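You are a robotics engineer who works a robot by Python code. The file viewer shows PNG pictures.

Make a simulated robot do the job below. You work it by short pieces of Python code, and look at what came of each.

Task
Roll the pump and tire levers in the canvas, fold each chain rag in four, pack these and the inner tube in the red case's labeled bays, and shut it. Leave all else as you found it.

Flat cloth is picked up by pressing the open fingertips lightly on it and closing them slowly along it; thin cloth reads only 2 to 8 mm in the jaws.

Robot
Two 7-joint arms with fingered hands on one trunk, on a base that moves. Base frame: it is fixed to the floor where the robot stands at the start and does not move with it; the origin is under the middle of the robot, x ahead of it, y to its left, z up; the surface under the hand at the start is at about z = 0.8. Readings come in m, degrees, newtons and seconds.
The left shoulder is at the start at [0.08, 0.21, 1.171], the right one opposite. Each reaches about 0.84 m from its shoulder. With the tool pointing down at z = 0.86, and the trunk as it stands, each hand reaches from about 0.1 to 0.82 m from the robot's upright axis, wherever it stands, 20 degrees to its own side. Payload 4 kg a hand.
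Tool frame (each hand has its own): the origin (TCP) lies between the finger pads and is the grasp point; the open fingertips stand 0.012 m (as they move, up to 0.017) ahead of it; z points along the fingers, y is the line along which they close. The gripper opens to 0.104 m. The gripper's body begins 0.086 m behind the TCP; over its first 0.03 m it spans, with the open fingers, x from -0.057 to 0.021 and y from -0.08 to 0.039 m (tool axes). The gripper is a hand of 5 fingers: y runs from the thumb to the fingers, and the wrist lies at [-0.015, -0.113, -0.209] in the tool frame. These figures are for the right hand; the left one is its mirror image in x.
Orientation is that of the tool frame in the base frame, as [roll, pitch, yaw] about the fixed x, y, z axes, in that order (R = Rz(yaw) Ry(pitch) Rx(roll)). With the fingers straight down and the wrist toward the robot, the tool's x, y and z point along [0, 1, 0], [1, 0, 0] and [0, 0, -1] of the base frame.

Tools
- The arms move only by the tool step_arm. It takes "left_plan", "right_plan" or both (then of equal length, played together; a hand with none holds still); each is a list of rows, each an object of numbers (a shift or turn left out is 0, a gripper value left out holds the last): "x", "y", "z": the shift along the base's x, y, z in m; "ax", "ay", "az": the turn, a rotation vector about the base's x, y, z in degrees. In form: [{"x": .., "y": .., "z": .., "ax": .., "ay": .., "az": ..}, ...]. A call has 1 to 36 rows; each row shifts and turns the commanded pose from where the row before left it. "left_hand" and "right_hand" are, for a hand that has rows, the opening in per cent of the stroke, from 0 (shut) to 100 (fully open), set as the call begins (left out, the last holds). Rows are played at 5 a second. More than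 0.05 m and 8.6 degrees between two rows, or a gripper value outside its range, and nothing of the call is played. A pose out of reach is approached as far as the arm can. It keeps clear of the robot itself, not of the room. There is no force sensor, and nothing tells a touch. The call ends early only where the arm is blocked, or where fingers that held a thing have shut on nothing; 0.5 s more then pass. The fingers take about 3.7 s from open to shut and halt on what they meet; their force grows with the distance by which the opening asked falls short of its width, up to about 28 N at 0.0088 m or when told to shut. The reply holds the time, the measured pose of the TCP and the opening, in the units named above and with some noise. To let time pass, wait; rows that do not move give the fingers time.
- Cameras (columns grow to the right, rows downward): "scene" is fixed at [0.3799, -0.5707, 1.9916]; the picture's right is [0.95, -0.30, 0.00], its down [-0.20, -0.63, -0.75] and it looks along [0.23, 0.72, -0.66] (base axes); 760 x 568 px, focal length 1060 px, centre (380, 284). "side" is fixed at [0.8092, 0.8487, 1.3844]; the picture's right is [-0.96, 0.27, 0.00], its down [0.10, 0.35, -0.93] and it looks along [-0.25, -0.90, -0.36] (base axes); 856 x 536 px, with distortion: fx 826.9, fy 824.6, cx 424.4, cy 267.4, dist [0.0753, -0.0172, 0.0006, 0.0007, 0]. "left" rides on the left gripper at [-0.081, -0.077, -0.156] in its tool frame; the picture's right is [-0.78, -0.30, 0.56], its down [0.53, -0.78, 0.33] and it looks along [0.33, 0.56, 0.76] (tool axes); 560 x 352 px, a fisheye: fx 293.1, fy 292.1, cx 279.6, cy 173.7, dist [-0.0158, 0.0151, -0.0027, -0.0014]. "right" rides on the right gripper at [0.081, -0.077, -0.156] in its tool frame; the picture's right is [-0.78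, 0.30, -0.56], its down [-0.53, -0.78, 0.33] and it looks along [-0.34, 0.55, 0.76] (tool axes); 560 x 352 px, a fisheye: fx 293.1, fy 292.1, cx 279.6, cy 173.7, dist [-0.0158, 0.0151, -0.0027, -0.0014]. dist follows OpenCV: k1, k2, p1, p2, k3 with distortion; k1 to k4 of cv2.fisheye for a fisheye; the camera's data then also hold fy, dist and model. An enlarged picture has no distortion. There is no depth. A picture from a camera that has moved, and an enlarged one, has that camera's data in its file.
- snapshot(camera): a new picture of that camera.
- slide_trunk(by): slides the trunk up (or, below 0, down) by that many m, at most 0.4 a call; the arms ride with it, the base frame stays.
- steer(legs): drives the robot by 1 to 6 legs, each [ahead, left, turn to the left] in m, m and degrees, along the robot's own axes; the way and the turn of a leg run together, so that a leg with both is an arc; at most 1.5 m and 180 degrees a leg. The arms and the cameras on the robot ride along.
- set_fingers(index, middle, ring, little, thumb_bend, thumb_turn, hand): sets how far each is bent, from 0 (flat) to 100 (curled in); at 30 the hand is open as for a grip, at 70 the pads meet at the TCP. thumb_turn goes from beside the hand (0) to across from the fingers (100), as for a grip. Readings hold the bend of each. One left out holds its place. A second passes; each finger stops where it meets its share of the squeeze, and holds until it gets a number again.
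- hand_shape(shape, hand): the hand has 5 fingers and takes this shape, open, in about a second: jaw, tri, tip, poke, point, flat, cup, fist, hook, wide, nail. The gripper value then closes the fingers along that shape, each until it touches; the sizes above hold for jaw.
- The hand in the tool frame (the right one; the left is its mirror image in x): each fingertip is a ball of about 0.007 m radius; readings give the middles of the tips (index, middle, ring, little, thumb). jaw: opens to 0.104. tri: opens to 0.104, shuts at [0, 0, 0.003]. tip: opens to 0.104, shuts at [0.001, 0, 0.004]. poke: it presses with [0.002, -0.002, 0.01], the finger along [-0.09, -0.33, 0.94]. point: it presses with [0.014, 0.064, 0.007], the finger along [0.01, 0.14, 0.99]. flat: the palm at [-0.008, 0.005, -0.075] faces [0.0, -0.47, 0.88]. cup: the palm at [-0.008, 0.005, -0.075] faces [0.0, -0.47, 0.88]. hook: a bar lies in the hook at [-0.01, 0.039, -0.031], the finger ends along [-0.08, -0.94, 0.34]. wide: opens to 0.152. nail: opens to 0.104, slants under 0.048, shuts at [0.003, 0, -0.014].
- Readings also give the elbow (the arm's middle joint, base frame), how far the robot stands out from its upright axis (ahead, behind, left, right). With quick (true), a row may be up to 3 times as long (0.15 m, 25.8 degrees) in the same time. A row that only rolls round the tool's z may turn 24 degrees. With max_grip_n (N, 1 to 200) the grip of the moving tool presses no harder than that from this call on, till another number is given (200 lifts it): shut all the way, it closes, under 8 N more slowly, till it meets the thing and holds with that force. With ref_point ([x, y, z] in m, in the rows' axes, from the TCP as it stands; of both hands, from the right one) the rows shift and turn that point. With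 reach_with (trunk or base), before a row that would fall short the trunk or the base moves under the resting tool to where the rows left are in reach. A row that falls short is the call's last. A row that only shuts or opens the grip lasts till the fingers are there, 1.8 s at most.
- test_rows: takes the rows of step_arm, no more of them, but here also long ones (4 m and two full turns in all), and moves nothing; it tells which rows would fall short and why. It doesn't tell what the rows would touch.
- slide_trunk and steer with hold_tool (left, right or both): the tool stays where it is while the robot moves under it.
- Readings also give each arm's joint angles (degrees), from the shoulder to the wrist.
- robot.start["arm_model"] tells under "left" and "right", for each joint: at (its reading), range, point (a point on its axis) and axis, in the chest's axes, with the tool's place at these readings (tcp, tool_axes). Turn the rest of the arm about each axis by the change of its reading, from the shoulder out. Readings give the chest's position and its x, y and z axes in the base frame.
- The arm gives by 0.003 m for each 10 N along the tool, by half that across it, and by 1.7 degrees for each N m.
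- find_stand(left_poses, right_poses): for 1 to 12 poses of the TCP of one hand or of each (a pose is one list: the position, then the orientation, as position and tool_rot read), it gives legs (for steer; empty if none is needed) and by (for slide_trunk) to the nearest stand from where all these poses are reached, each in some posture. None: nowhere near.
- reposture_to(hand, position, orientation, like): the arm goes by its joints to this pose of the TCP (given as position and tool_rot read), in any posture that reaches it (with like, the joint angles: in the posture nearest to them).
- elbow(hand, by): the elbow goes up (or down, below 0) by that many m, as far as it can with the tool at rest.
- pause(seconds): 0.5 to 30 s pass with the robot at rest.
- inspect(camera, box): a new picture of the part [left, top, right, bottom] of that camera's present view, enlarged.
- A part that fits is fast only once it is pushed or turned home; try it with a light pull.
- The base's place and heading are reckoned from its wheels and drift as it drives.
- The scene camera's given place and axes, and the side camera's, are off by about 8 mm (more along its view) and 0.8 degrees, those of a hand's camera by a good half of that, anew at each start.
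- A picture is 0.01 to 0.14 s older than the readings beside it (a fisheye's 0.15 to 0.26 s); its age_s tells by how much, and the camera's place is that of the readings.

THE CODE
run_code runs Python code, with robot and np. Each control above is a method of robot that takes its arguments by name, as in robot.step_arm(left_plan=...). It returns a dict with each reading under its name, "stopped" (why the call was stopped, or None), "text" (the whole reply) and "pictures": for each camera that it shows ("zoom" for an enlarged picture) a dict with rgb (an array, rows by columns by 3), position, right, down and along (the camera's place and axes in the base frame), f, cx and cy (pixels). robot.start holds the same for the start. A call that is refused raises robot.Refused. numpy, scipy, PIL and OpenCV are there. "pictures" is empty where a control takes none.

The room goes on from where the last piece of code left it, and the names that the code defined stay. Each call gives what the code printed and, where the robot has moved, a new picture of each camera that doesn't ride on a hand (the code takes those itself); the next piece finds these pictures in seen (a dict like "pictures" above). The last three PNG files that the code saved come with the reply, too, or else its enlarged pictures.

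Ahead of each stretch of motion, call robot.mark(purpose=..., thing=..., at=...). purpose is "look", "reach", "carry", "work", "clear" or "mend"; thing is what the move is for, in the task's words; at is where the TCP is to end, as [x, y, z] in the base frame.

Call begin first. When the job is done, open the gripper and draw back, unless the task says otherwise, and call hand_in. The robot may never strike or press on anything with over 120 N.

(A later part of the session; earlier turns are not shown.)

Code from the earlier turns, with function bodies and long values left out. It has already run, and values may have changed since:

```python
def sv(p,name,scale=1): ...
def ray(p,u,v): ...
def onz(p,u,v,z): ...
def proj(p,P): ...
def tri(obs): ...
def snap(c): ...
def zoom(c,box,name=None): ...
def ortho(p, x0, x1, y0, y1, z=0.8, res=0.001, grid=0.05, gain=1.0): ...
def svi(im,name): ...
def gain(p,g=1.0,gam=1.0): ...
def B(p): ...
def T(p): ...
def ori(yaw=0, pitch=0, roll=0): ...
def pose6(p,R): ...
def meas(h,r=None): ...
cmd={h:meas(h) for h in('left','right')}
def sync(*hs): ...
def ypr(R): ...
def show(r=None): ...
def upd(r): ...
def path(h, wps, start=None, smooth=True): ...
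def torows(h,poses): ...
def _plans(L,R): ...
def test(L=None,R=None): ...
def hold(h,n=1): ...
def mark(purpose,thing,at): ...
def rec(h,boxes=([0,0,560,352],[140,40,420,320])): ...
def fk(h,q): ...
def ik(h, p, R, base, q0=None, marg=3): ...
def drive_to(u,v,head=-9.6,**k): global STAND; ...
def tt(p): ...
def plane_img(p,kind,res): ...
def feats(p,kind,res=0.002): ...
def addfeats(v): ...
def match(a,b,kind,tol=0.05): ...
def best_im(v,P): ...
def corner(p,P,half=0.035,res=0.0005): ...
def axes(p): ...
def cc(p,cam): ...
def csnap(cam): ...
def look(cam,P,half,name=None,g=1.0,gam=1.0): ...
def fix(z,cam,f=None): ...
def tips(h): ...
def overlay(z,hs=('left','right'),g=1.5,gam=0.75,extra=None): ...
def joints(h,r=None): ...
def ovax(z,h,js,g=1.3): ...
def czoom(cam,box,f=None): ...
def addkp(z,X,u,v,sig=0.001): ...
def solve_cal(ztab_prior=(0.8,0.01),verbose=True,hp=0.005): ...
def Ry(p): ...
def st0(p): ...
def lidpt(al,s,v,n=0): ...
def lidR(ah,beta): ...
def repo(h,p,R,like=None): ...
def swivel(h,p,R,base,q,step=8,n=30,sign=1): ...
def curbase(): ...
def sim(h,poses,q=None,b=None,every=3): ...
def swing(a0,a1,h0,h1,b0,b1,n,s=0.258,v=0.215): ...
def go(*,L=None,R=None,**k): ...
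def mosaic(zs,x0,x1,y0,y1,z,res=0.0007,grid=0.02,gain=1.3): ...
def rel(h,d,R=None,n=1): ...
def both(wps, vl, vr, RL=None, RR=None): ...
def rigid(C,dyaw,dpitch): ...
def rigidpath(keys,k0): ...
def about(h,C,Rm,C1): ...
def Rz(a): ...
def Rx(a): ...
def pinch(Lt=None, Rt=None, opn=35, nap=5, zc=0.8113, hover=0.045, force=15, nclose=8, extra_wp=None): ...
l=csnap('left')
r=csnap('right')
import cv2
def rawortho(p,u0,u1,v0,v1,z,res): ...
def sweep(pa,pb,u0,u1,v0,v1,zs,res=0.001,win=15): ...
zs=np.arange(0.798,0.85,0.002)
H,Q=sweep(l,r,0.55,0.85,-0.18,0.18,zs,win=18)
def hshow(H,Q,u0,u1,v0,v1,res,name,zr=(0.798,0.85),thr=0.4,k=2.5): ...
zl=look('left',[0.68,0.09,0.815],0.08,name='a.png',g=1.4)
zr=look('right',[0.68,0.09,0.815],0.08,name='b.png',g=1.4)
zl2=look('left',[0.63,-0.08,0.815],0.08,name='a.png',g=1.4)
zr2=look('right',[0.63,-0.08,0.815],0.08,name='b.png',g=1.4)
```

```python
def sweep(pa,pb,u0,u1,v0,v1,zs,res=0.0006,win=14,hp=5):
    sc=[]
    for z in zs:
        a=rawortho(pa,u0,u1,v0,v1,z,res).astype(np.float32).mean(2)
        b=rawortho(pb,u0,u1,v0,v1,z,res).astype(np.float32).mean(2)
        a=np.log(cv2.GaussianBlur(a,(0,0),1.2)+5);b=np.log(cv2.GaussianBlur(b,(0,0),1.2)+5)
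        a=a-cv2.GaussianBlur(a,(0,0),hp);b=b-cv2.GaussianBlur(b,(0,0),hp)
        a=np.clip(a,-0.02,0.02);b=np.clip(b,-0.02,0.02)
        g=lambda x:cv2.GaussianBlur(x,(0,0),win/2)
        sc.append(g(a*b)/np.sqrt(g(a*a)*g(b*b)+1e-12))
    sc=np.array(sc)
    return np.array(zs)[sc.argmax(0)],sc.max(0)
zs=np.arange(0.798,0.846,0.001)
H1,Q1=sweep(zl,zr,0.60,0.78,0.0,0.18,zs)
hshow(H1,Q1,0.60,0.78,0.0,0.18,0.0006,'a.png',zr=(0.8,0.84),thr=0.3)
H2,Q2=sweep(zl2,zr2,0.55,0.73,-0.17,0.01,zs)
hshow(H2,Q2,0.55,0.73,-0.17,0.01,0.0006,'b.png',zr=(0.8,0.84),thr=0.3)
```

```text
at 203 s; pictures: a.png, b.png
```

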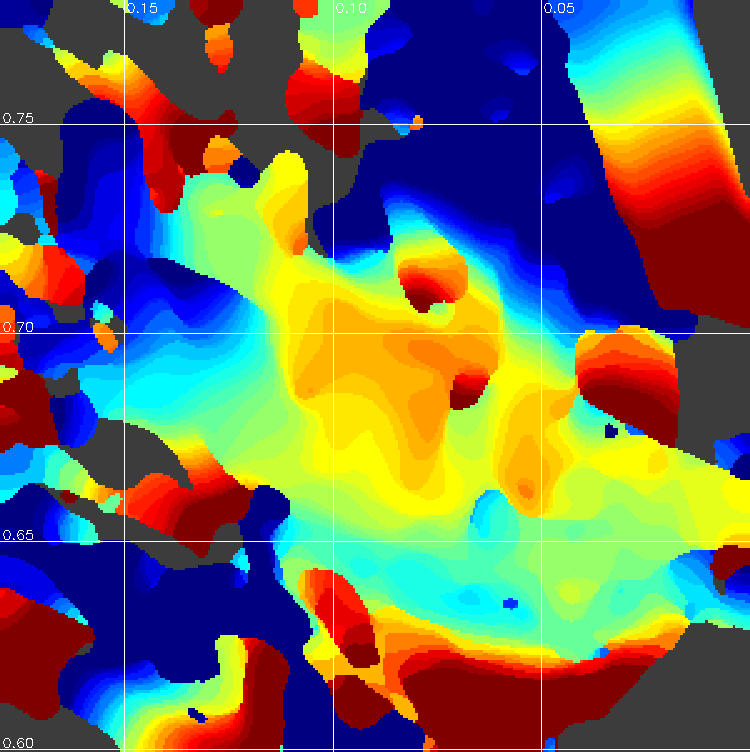

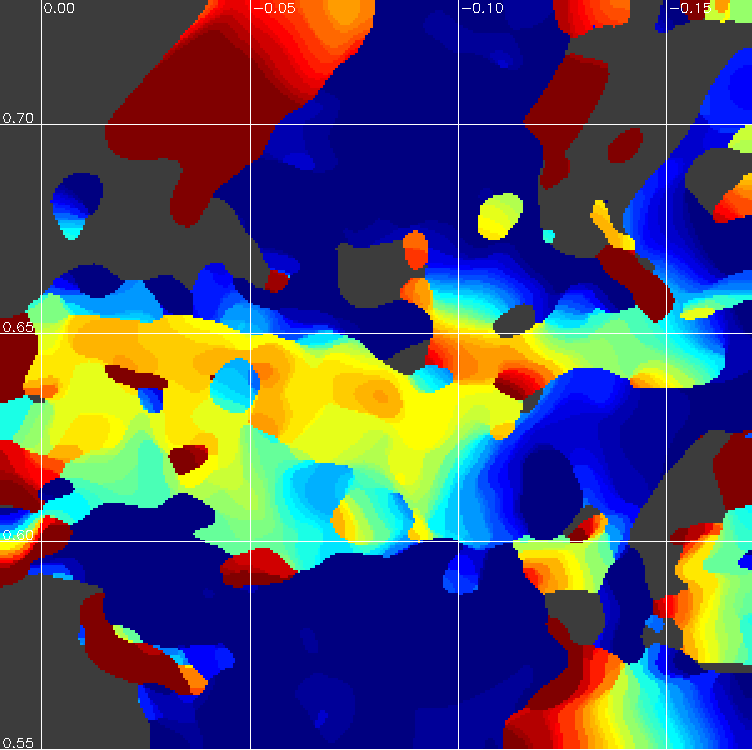

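```python
RL=ori(-8,4,4); RR=ori(-8,4,3)
PL=np.array([0.668,0.129,0.8120]); PR=np.array([0.596,-0.113,0.8116])
# check the belt path first
def belt(P0,P1,R0,R1,n=16,hmax=0.045,zend=0.824):
    out=[]
    for i in range(1,n+1):
        t=i/n
        s=(t*t*(3-2*t))*0.6+0.4*t
        th=np.pi*s
        fx=(th-np.sin(th)*0.0)/np.pi
        fx=0.5*(1-np.cos(th))*0.5+0.5*s
        z=P0[2]+(zend-P0[2])*s+hmax*np.sin(th)**0.8 if np.sin(th)>1e-9 else zend
        p=P0+(P1-P0)*fx; p[2]=z
        out.append(p)
    return out
print(np.round(belt(PR,np.array([0.762,-0.132,0.824]),RR,RR),3))
L=path('left',[(PL+[0,0,0.035],RL,5),(PL,RL,4)])
R=path('right',[(PR+[0,0,0.035],RR,5),(PR,RR,4)])
print(type(L),L[0])
print(test(L,R))
```

```text
[[ 0.599 -0.113  0.819]
 [ 0.603 -0.114  0.827]
 [ 0.61  -0.115  0.835]
 [ 0.62  -0.116  0.843]
 [ 0.631 -0.117  0.85 ]
 [ 0.646 -0.119  0.856]
 [ 0.662 -0.121  0.861]
 [ 0.679 -0.122  0.863]
 [ 0.696 -0.124  0.863]
 [ 0.712 -0.126  0.86 ]
 [ 0.727 -0.128  0.856]
 [ 0.738 -0.129  0.85 ]
 [ 0.748 -0.13   0.844]
 [ 0.755 -0.131  0.837]
 [ 0.759 -0.132  0.831]
 [ 0.762 -0.132  0.824]]
<class 'list'> (array([0.6624, 0.1088, 0.8779]), array([[ 0.2357,  0.9718,  0.0025],
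       [ 0.971 , -0.2353, -0.043 ],
       [-0.0412,  0.0126, -0.9991]]))
left_plan 9 max step 0.0116 max turn 2.3
right_plan 9 max step 0.0093 max turn 0.8
every row is in reach
left fingertips at the last pose, as now bent (base frame): [[0.71, 0.001, 0.81], [0.715, 0.017, 0.811], [0.72, 0.033, 0.816], [0.726, 0.045, 0.829], [0.648, 0.027, 0.807]]
right fingertips at the last pose, as now bent (base frame): [[0.603, -0.216, 0.81], [0.598, -0.232, 0.81], [0.594, -0.249, 0.813], [0.59, -0.264, 0.824], [0.536, -0.201, 0.806]]
{'stopped': None, 'text': 'every row is in reach\nleft fingertips at the last pose, as now bent (base frame): [[0.71, 0.001, 0.81], [0.715, 0.017, 0.811], [0.72, 0.033, 0.816], [0.726, 0.045, 0.829], [0.648, 0.027, 0.807]]\nright fingertips at the last pose, as now bent (base frame): [[0.603, -0.216, 0.81], [0.598, -0.232, 0.81], [0.594, -0.249, 0.813], [0.59, -0.264, 0.824], [0.536, -0.201, 0.806]]', 'every row is in reach': '', 'left fingertips at the last pose, as now bent (base frame)': [[0.71, 0.001, 0.81], [0.715, 0.017, 0.811], [0.72, 0.033, 0.816], [0.726, 0.045, 0.829], [0.648, 0.027, 0.807]], 'right fingertips at the last pose, as now bent (base frame)': [[0.603, -0.216, 0.81], [0.598, -0.232, 0.81], [0.594, -0.249, 0.813], [0.59, -0.264, 0.824], [0.536, -0.201, 0.806]], 'pictures': {}}
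at 203 s; pictures: scene, side
```

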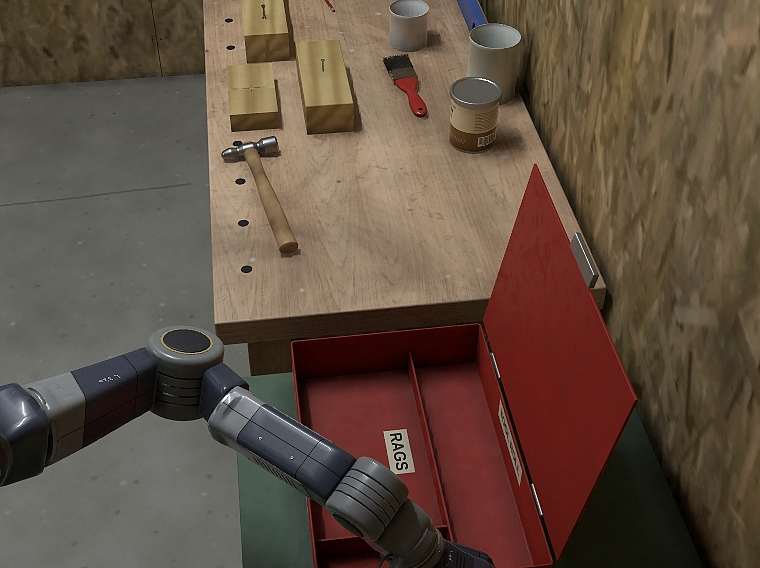

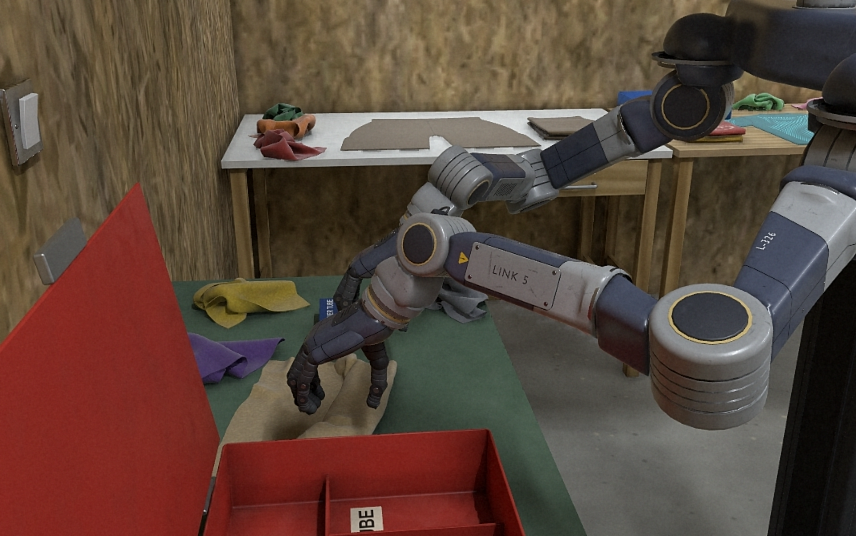

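```python
mark('reach','canvas',(PL+PR)/2)
go(L=L,R=R,lh=30,rh=30,max_grip_n=20)
look('right',[0.68,0.12,0.82],0.07,name='a.png',g=1.4)
look('left',[0.60,-0.11,0.82],0.07,name='b.png',g=1.4)
look('left',[0.68,0.12,0.82],0.07,name='c.png',g=1.4)
```

```text
t 205.5 stopped None base [0.0588, -0.0017, -9.9] chest z 1.1728
  left [0.6674 0.1293 0.8144] [-8.2  4.1  4. ] err [-0.6  0.3  2.4] gap 0.0295 jaw q [34.0, 63.6, -91.8, 79.6, 30.8, -56.4, 49.8] elb [0.35 0.38 1.04]
  right [ 0.5952 -0.1134  0.8131] [-7.6  4.   2.9] err [-0.8 -0.4  1.5] gap 0.0322 jaw q [40.7, 49.6, -89.2, 95.8, 14.2, -72.7, 66.0] elb [ 0.3  -0.37  0.98]
at 205 s; pictures: scene, side, a.png, b.png, c.png
```

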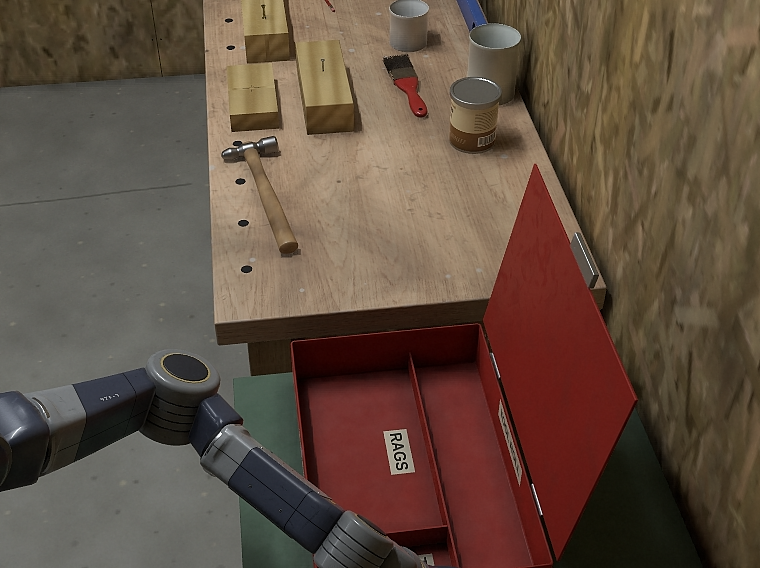

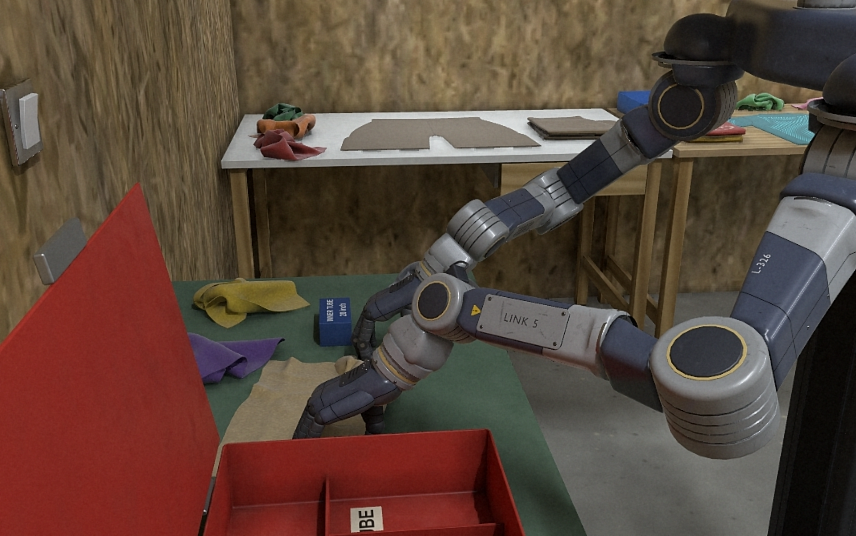

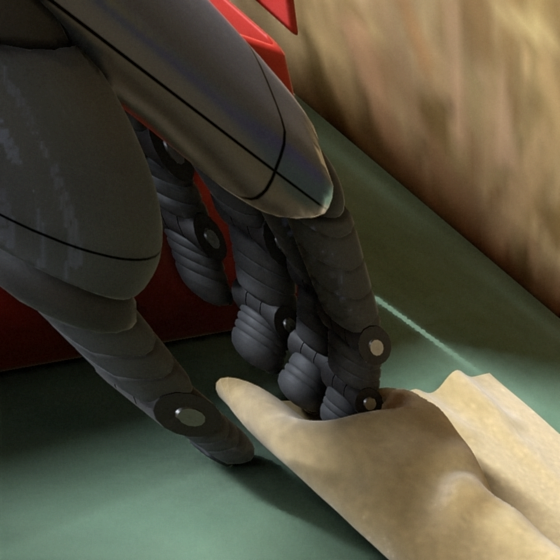

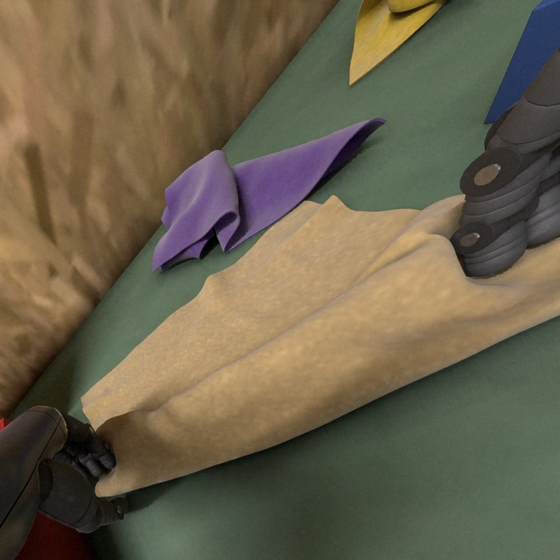

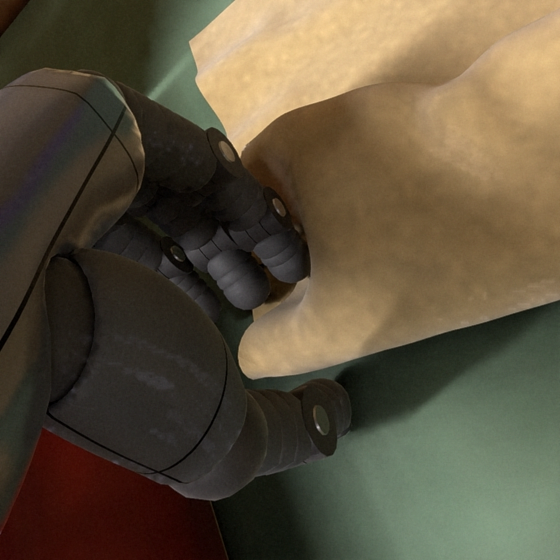

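```python
go(L=hold('left',9),R=hold('right',9),lh=0,rh=0,max_grip_n=7.5)
look('left',[0.668,0.125,0.82],0.06,name='a.png',g=1.5)
look('right',[0.596,-0.11,0.82],0.06,name='b.png',g=1.5)
```

```text
t 209.0 stopped None base [0.0588, -0.0017, -9.9] chest z 1.1727
  left [0.6673 0.1295 0.8142] [-8.2  4.1  4. ] err [-0.7  0.5  2.2] gap 0.0 jaw q [34.0, 63.6, -91.8, 79.6, 30.8, -56.3, 49.8] elb [0.35 0.38 1.04]
  right [ 0.5953 -0.1127  0.8144] [-7.6  4.1  2.9] err [-0.7  0.3  2.8] gap 0.0 jaw q [40.6, 49.6, -89.1, 95.9, 14.2, -72.8, 66.0] elb [ 0.3  -0.37  0.98]
at 210 s; pictures: scene, side, a.png, b.png
```

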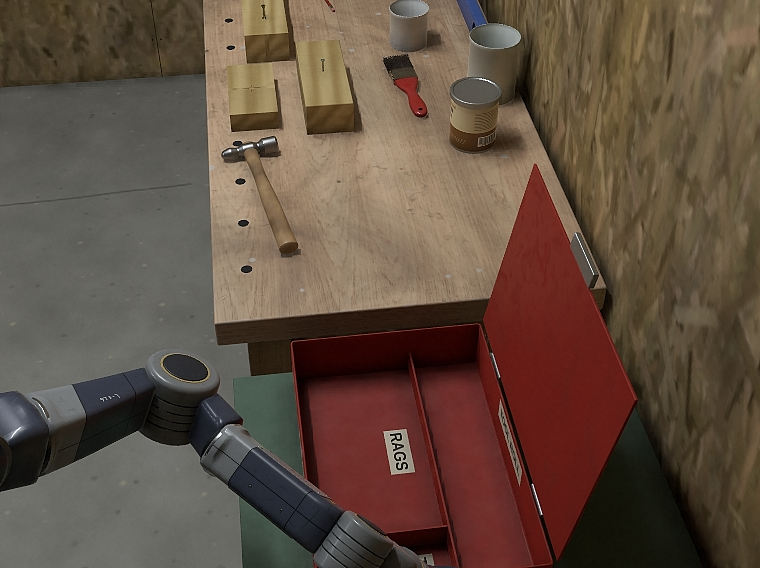

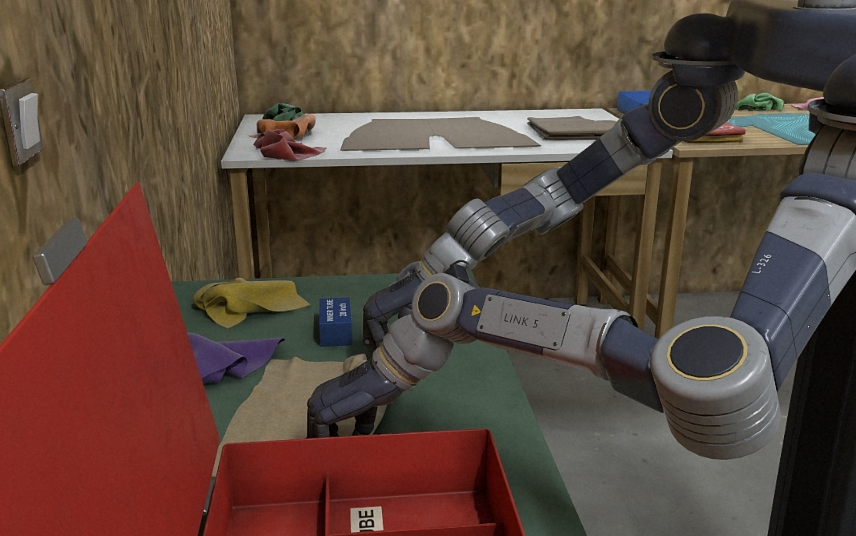

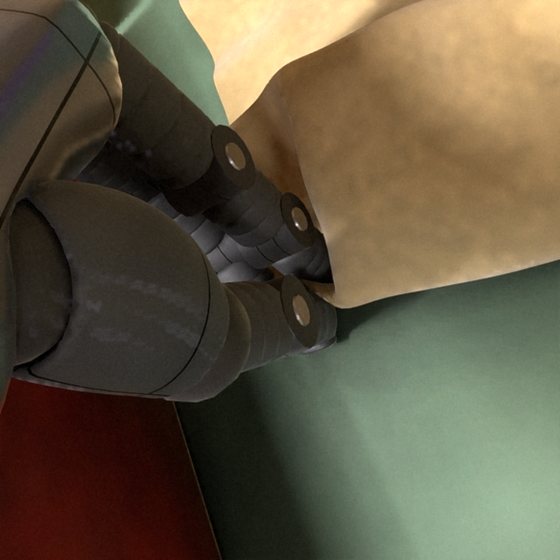

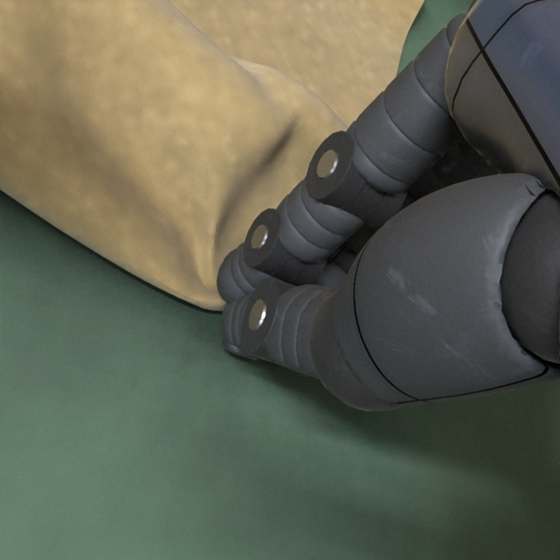

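```python
EL=np.array([0.805,0.105,0.826]); ER=np.array([0.760,-0.130,0.826])
bl=belt(PL,EL,RL,RL,n=18,hmax=0.040,zend=0.826); br=belt(PR,ER,RR,RR,n=18,hmax=0.040,zend=0.826)
RL1=ori(-8,2,-2); RR1=ori(-8,0,3)
from scipy.spatial.transform import Rotation as Rot, Slerp
def sl(Ra,Rb,t): return Slerp([0,1],Rot.from_matrix([Ra,Rb]))(t).as_matrix()
BL=[(p,sl(RL,RL1,(i+1)/18)) for i,p in enumerate(bl)]
BR=[(p,sl(RR,RR1,(i+1)/18)) for i,p in enumerate(br)]
print(test(BL,BR)['text'][:300])
mark('work','canvas roll',(EL+ER)/2)
go(L=BL[:4],R=BR[:4])
look('left',[0.68,0.11,0.83],0.07,name='a.png',g=1.5)
look('right',[0.61,-0.10,0.83],0.07,name='b.png',g=1.5)
```

```text
left_plan 18 max step 0.0129 max turn 0.4
right_plan 18 max step 0.0153 max turn 0.2
every row is in reach
left fingertips at the last pose, as now bent (base frame): [[0.813, -0.038, 0.821], [0.816, -0.021, 0.82], [0.819, -0.003, 0.825], [0.826, 0.011, 0.836], [0.804, -0.028, 0.821]]
right fingertips at the last pose, as now bent (base frame): [[0.726, -0.249, 0.824], [0.725, -0.267, 0.82], [0.718, -0.282, 0.825], [0.716, -0.298, 0.836], [0.718, -0.253, 0.822]]
every row is in reach
left fingertips at the last pose, as now bent (base frame): [[0.813, -0.038, 0.821], [0.816, -0.021, 0.82], [0.819, -0.003, 0.825], [0.826, 0.011, 0.836], [0.804, -0.028, 0.821]]
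right fingertips at the last pose, as now bent (base frame): [[0.726, -0.249, 0.824], [0.725, -0.26
t 215.7 stopped None base [0.0588, -0.0017, -9.9] chest z 1.173
  left [0.6839 0.1268 0.8363] [-8.2  3.7  2.6] err [ 0.2  0.6 -0.8] gap 0.0 jaw q [32.3, 66.9, -89.4, 77.3, 36.4, -56.3, 47.3] elb [0.36 0.38 1.05]
  right [ 0.6153 -0.1165  0.8369] [-7.7  3.4  2.8] err [ 0.5 -1.6  0.2] gap 0.0 jaw q [37.7, 53.8, -84.9, 93.7, 19.5, -74.1, 63.8] elb [ 0.31 -0.37  0.99]
at 216 s; pictures: scene, side, a.png, b.png
```

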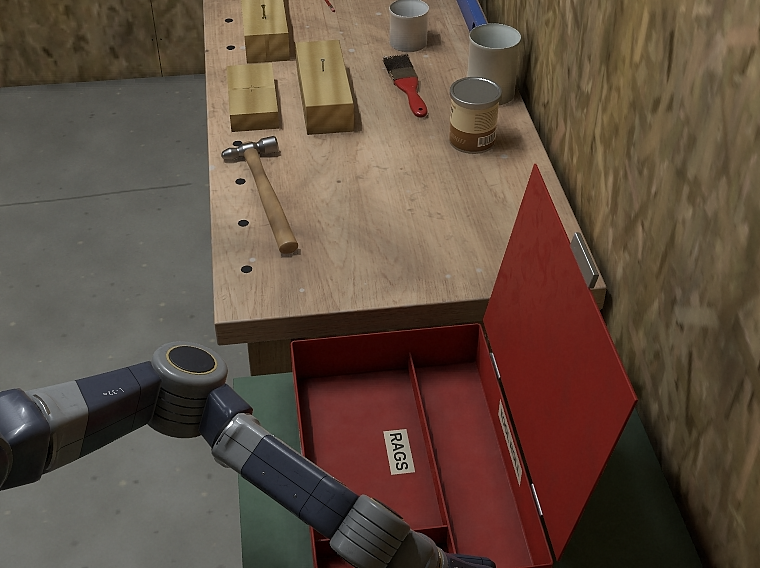

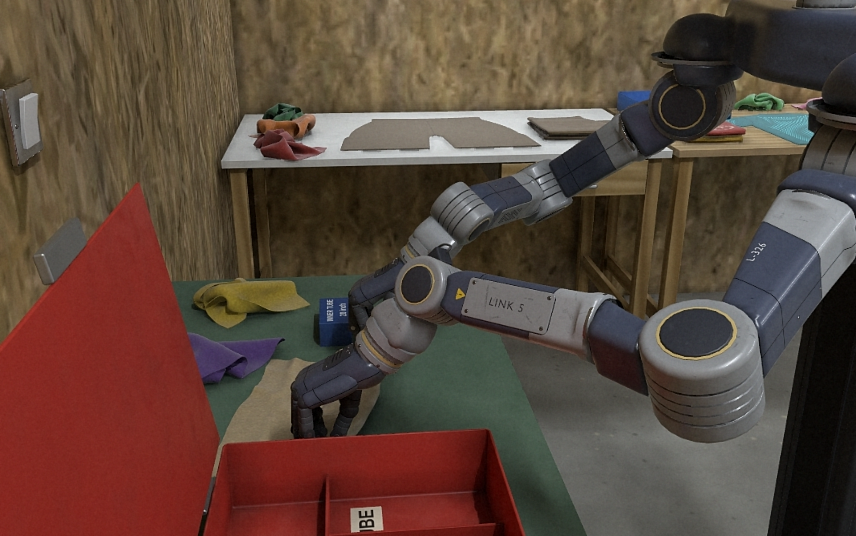

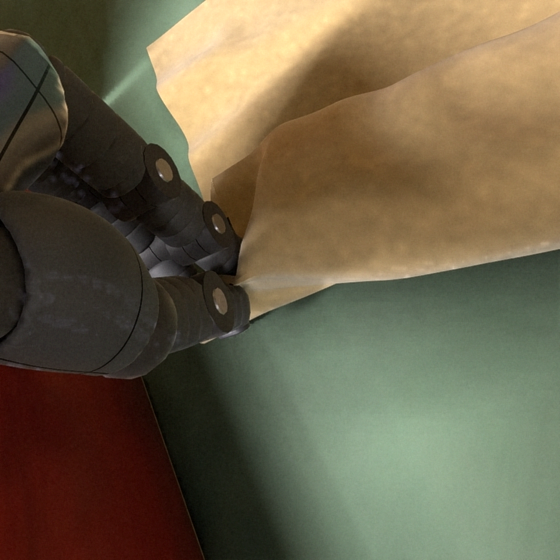

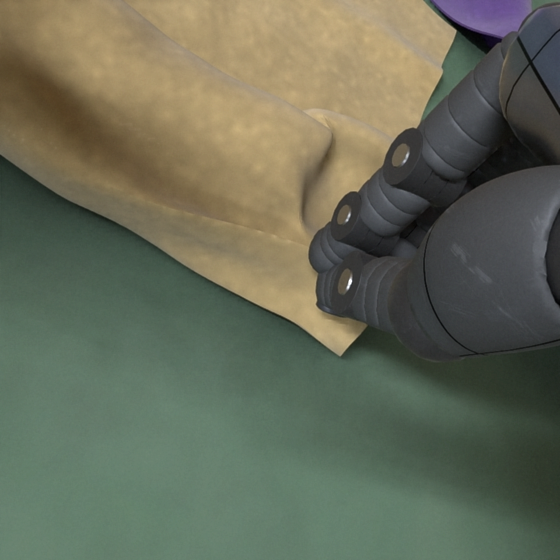

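```python
look('right',[0.68,0.11,0.825],0.07,name='a.png',g=1.5)
look('left',[0.612,-0.116,0.825],0.06,name='b.png',g=1.5)
l=csnap('left'); r=csnap('right')
im=np.clip(np.vstack([l['rgb'],r['rgb']])*1.4,0,255).astype(np.uint8)
svi(cv2.resize(im,None,fx=1.6,fy=1.6,interpolation=cv2.INTER_CUBIC),'c.png')
```

```text
at 221 s; pictures: a.png, b.png, c.png
```

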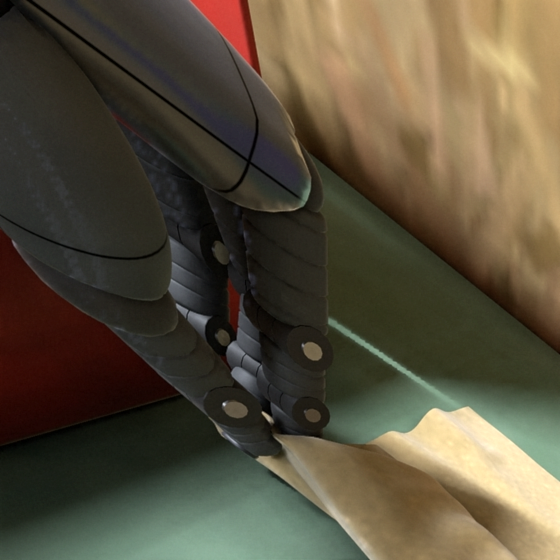

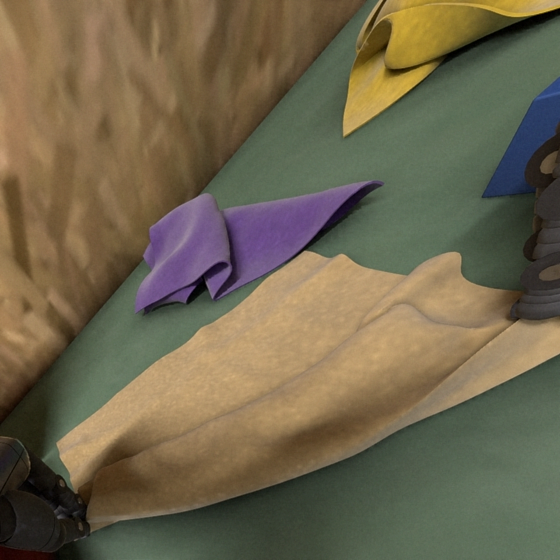

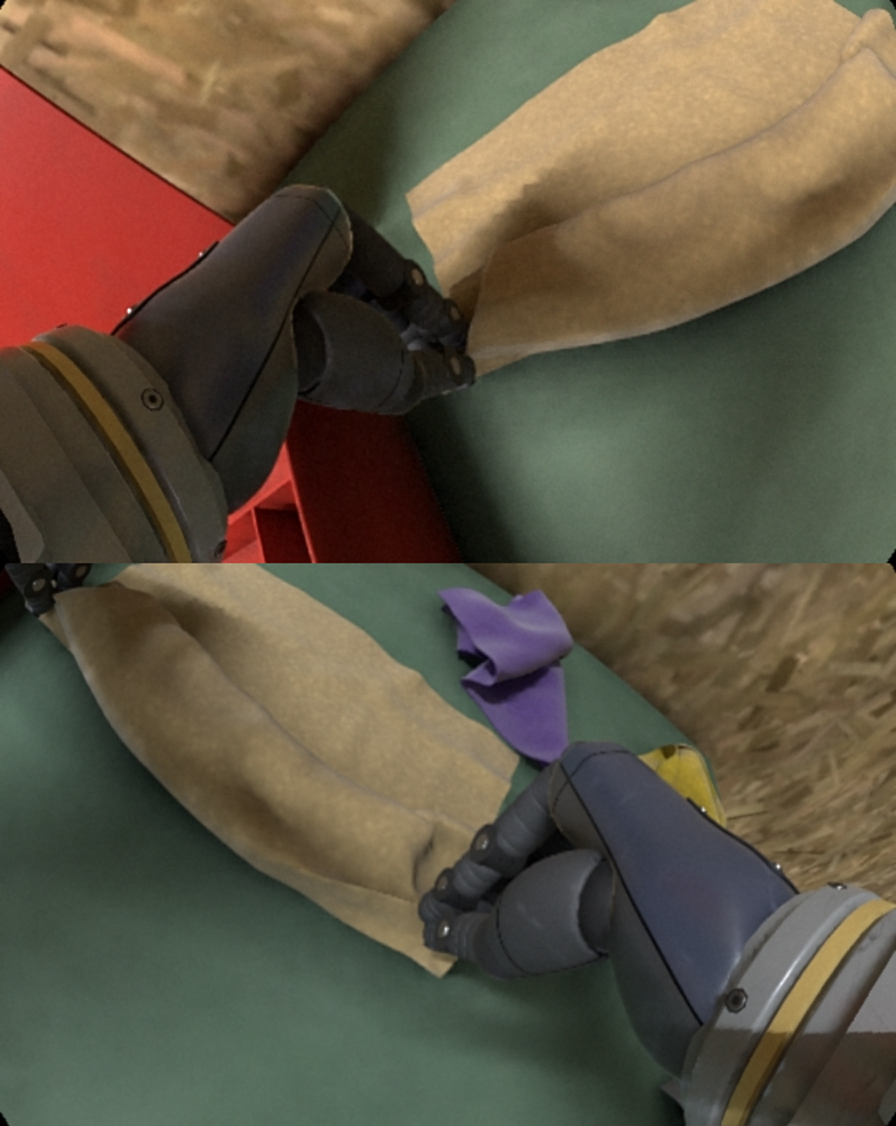

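```python
def bump(Bq,dz):
    n=len(Bq)
    return [(p+np.array([0,0,dz*np.sin(np.pi*np.clip((i-3)/(n-4),0,1))]),R_) for i,(p,R_) in enumerate(Bq)]
BL2=bump(BL,0.006); BR2=bump(BR,0.006)
go(L=BL2[4:10],R=BR2[4:10],max_grip_n=15,lh=0,rh=0)
def both(name='c.png',k=1.6,g=1.4):
    global l,r
    l=csnap('left'); r=csnap('right')
    im=np.clip(np.vstack([l['rgb'],r['rgb']])*g,0,255).astype(np.uint8)
    svi(cv2.resize(im,None,fx=k,fy=k,interpolation=cv2.INTER_CUBIC),name)
both()
look('side',[0.70,0.0,0.82],0.13,name='a.png',g=1.5)
```

```text
t 226.5 stopped None base [0.0588, -0.0017, -9.9] chest z 1.1721
  left [0.7494 0.1148 0.8639] [-7.9  2.7  0.9] err [ 0.2 -0.  -1.1] gap 0.0 jaw q [21.7, 72.9, -83.5, 59.0, 48.2, -53.2, 37.4] elb [0.4  0.34 1.08]
  right [ 0.6935 -0.1239  0.8652] [-7.7  1.9  3.3] err [ 0.4 -0.8  0.3] gap 0.0 jaw q [28.4, 62.8, -75.8, 76.3, 30.8, -69.2, 55.5] elb [ 0.36 -0.35  1.03]
at 228 s; pictures: scene, side, c.png, a.png
```

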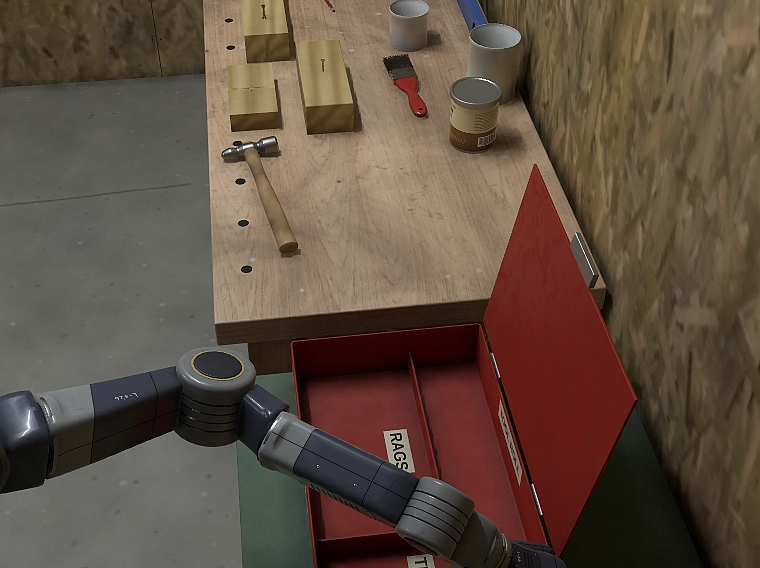

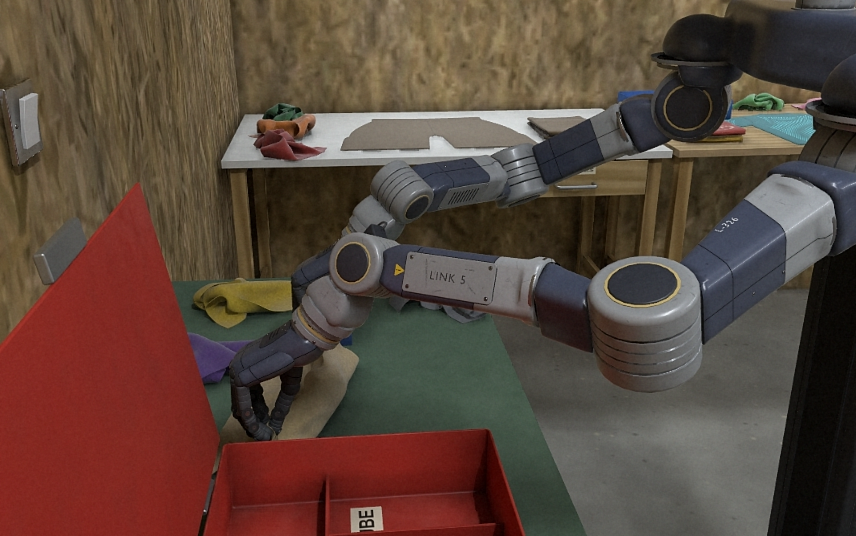

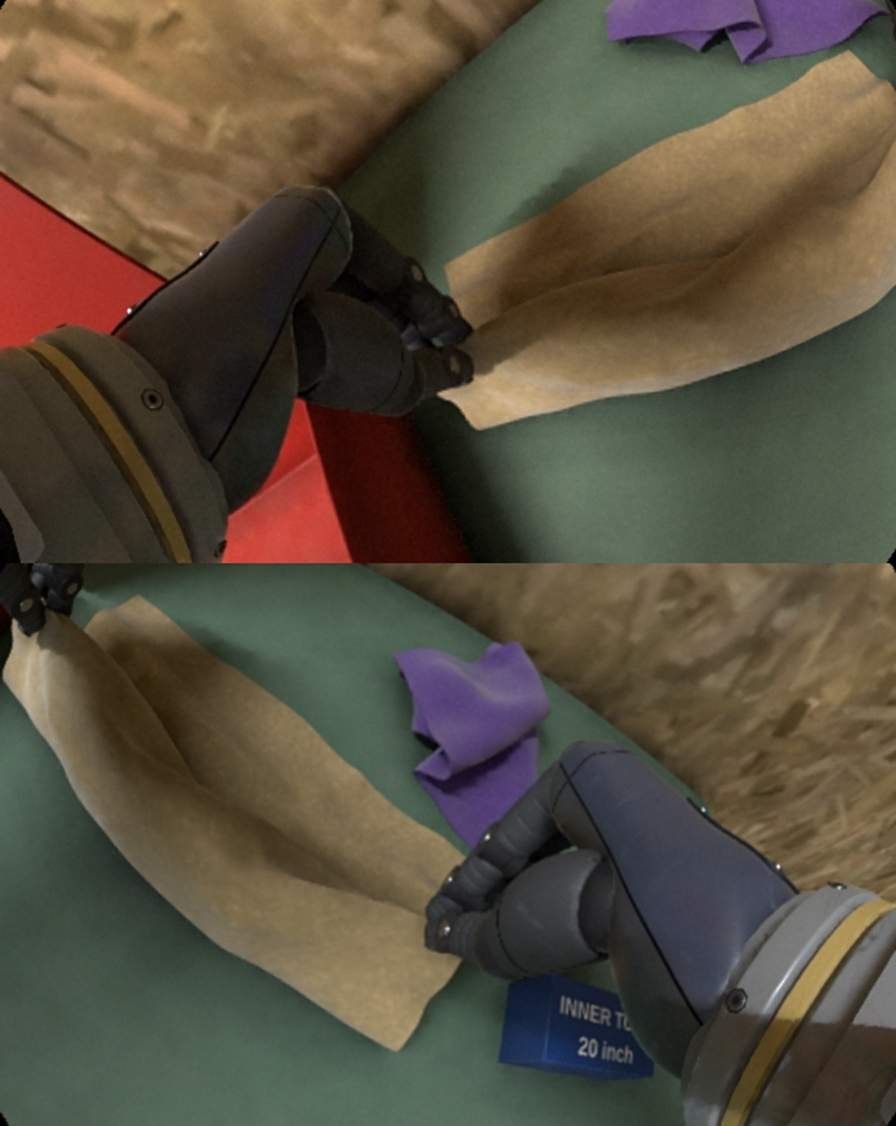

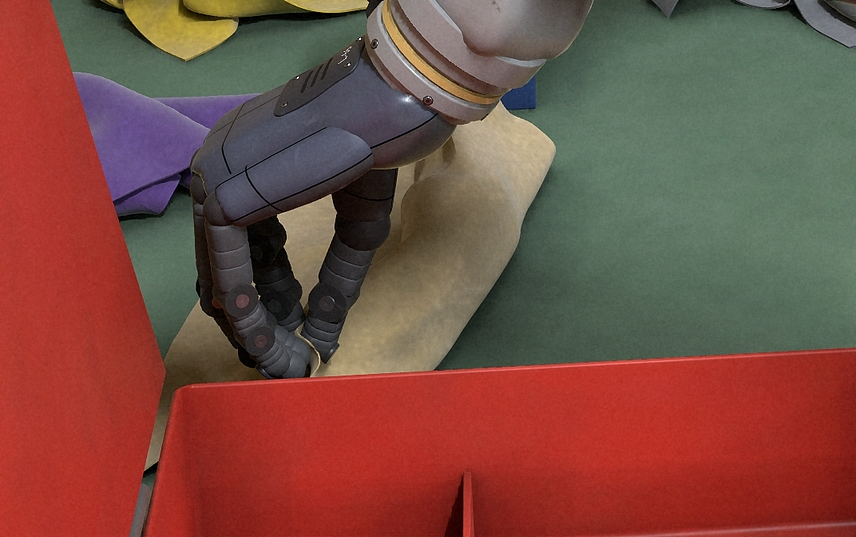

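```python
svi(np.hstack([ortho(l,0.56,0.86,-0.18,0.18,z=0.81,res=0.0007,grid=0.05,gain=1.5),ortho(r,0.56,0.86,-0.18,0.18,z=0.81,res=0.0007,grid=0.05,gain=1.5)]),'a.png')
zl=look('left',[0.70,0.0,0.82],0.13,name='b.png',g=1.4)
zr=look('right',[0.70,0.0,0.82],0.13,name='c.png',g=1.4)
```

```text
at 232 s; pictures: a.png, b.png, c.png
```

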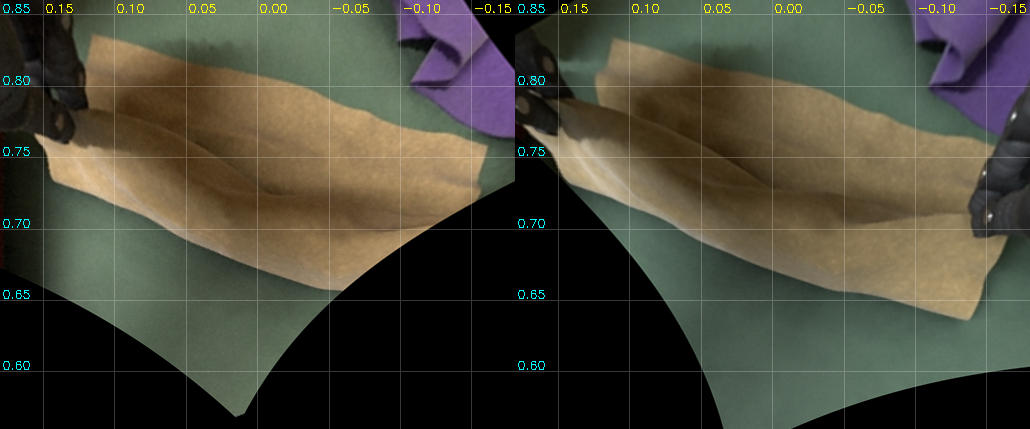

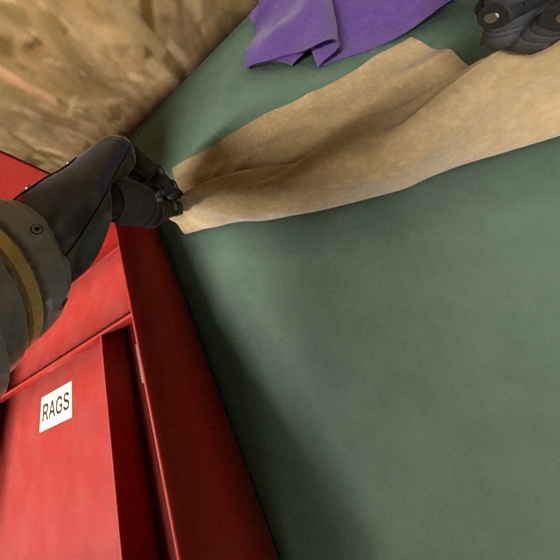

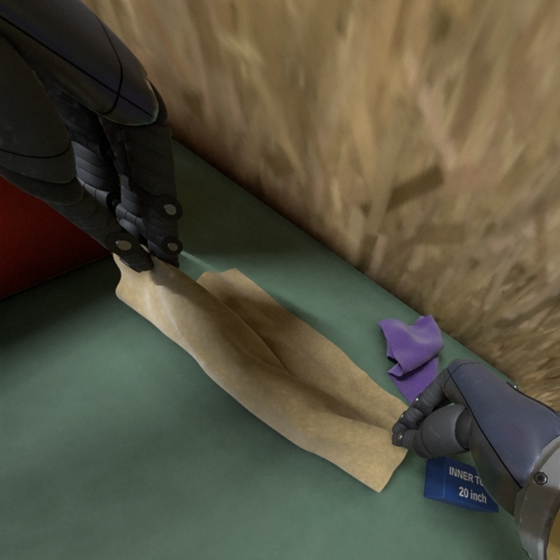

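```python
pl=cmd['left'][0].copy(); pr=cmd['right'][0].copy()
L=path('left',[([0.785,0.112,0.855],sl(RL,RL1,0.8),4),([0.806,0.110,0.829],RL1,5)])
R=path('right',[([0.740,-0.134,0.857],sl(RR,RR1,0.8),4),([0.768,-0.139,0.829],RR1,5)])
go(L=L,R=R)
both()
svi(np.hstack([ortho(l,0.62,0.90,-0.18,0.18,z=0.81,res=0.0007,grid=0.05,gain=1.5),ortho(r,0.62,0.90,-0.18,0.18,z=0.81,res=0.0007,grid=0.05,gain=1.5)]),'a.png')
look('side',[0.74,0.0,0.82],0.13,name='b.png',g=1.5)
```

```text
t 238.7 stopped None base [0.0588, -0.0017, -9.9] chest z 1.1735
  left [0.8064 0.1107 0.8288] [-7.9  2.  -1.7] err [ 0.4  0.7 -0.2] gap 0.0 jaw q [8.3, 71.9, -76.5, 30.0, 58.7, -42.8, 19.5] elb [0.42 0.27 1.08]
  right [ 0.7684 -0.1398  0.8289] [-7.8  0.3  3.2] err [ 0.4 -0.8 -0.1] gap 0.0 jaw q [17.5, 66.0, -71.8, 48.4, 37.7, -55.5, 44.2] elb [ 0.39 -0.31  1.05]
at 240 s; pictures: scene, side, c.png, a.png, b.png
```

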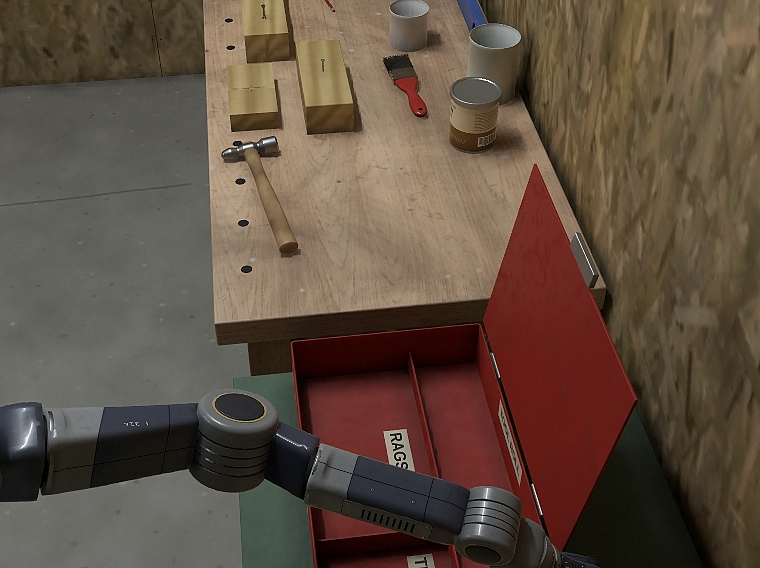

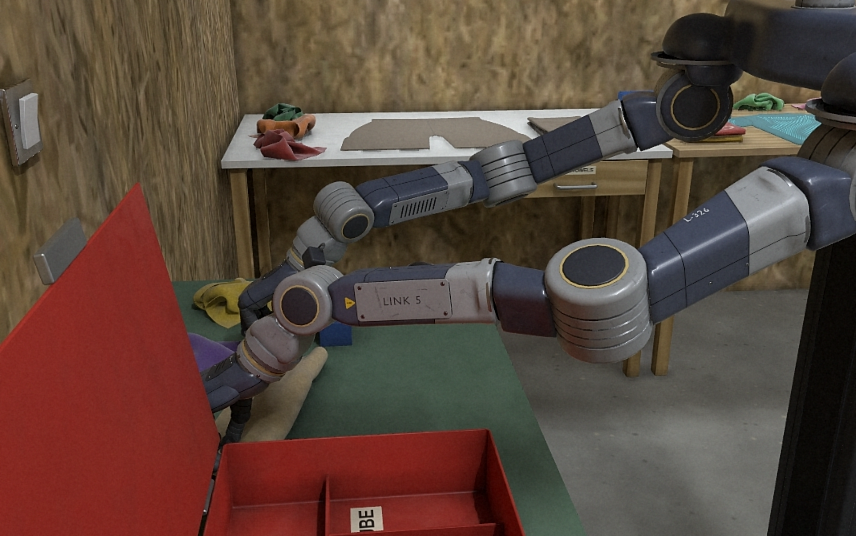

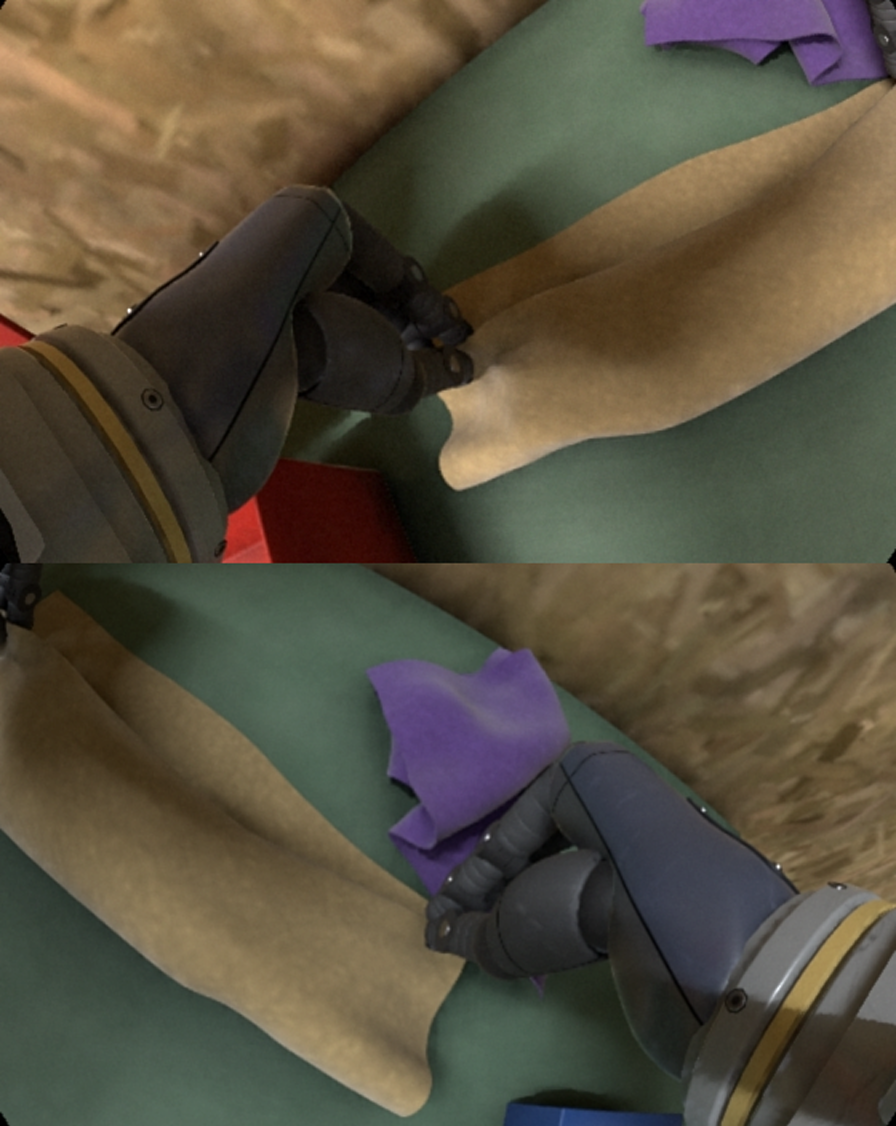

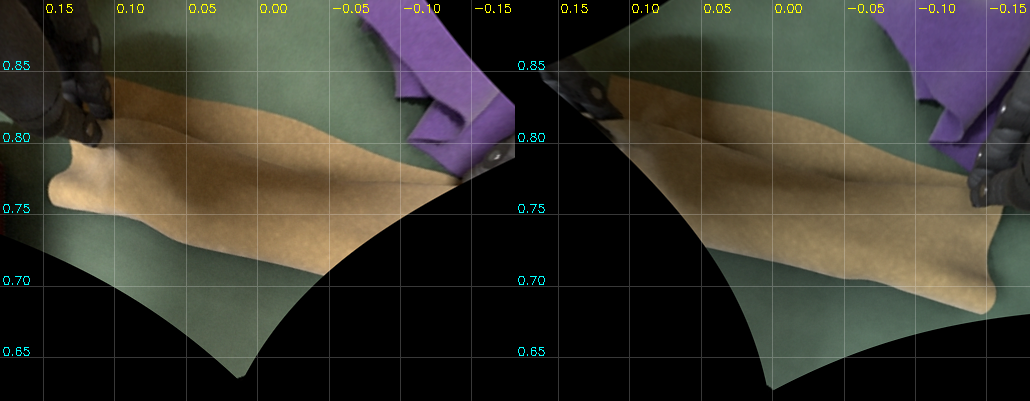

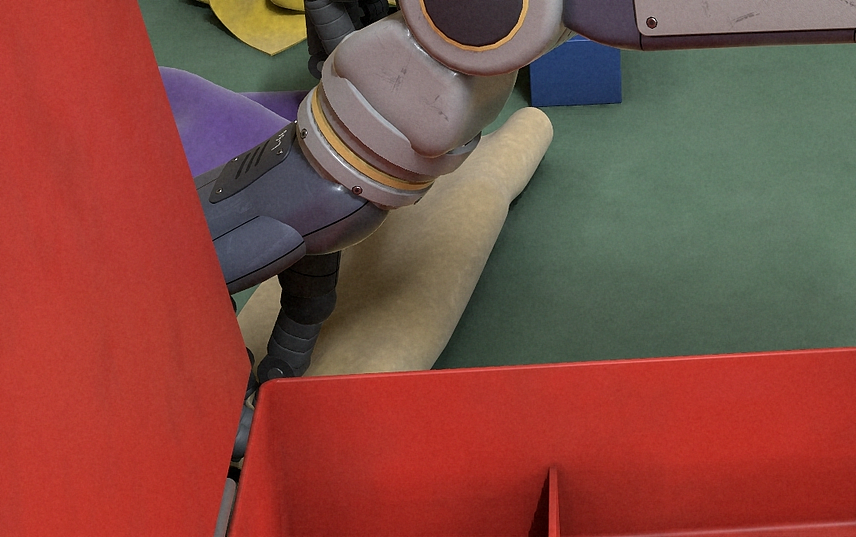

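```python
mark('reach','canvas roll',[0.72,0.0,0.875])
L=hold('left',2)+path('left',[([0.803,0.112,0.862],RL1,4),([0.757,0.124,0.878],ori(-8,4,3),5)])
R=hold('right',2)+path('right',[([0.766,-0.138,0.862],RR1,4),([0.690,-0.118,0.878],ori(-8,4,3),5)])
go(L=L,R=R,lh=30,rh=30,max_grip_n=20)
both()
svi(np.hstack([ortho(l,0.62,0.90,-0.18,0.18,z=0.81,res=0.0007,grid=0.05,gain=1.5),ortho(r,0.62,0.90,-0.18,0.18,z=0.81,res=0.0007,grid=0.05,gain=1.5)]),'a.png')
look('side',[0.74,0.0,0.82],0.13,name='b.png',g=1.5)
```

```text
t 244.6 stopped None base [0.0588, -0.0017, -9.9] chest z 1.1726
  left [0.7565 0.1245 0.8775] [-8.   3.7  2.8] err [-0.5  0.5 -0.5] gap 0.0298 jaw q [22.0, 74.2, -83.2, 58.8, 47.7, -53.8, 36.3] elb [0.4  0.34 1.09]
  right [ 0.6893 -0.1181  0.8785] [-7.8  4.   3.2] err [-0.7 -0.1  0.5] gap 0.0316 jaw q [28.8, 63.2, -76.4, 79.5, 28.8, -70.6, 58.0] elb [ 0.36 -0.35  1.03]
at 245 s; pictures: scene, side, c.png, a.png, b.png
```

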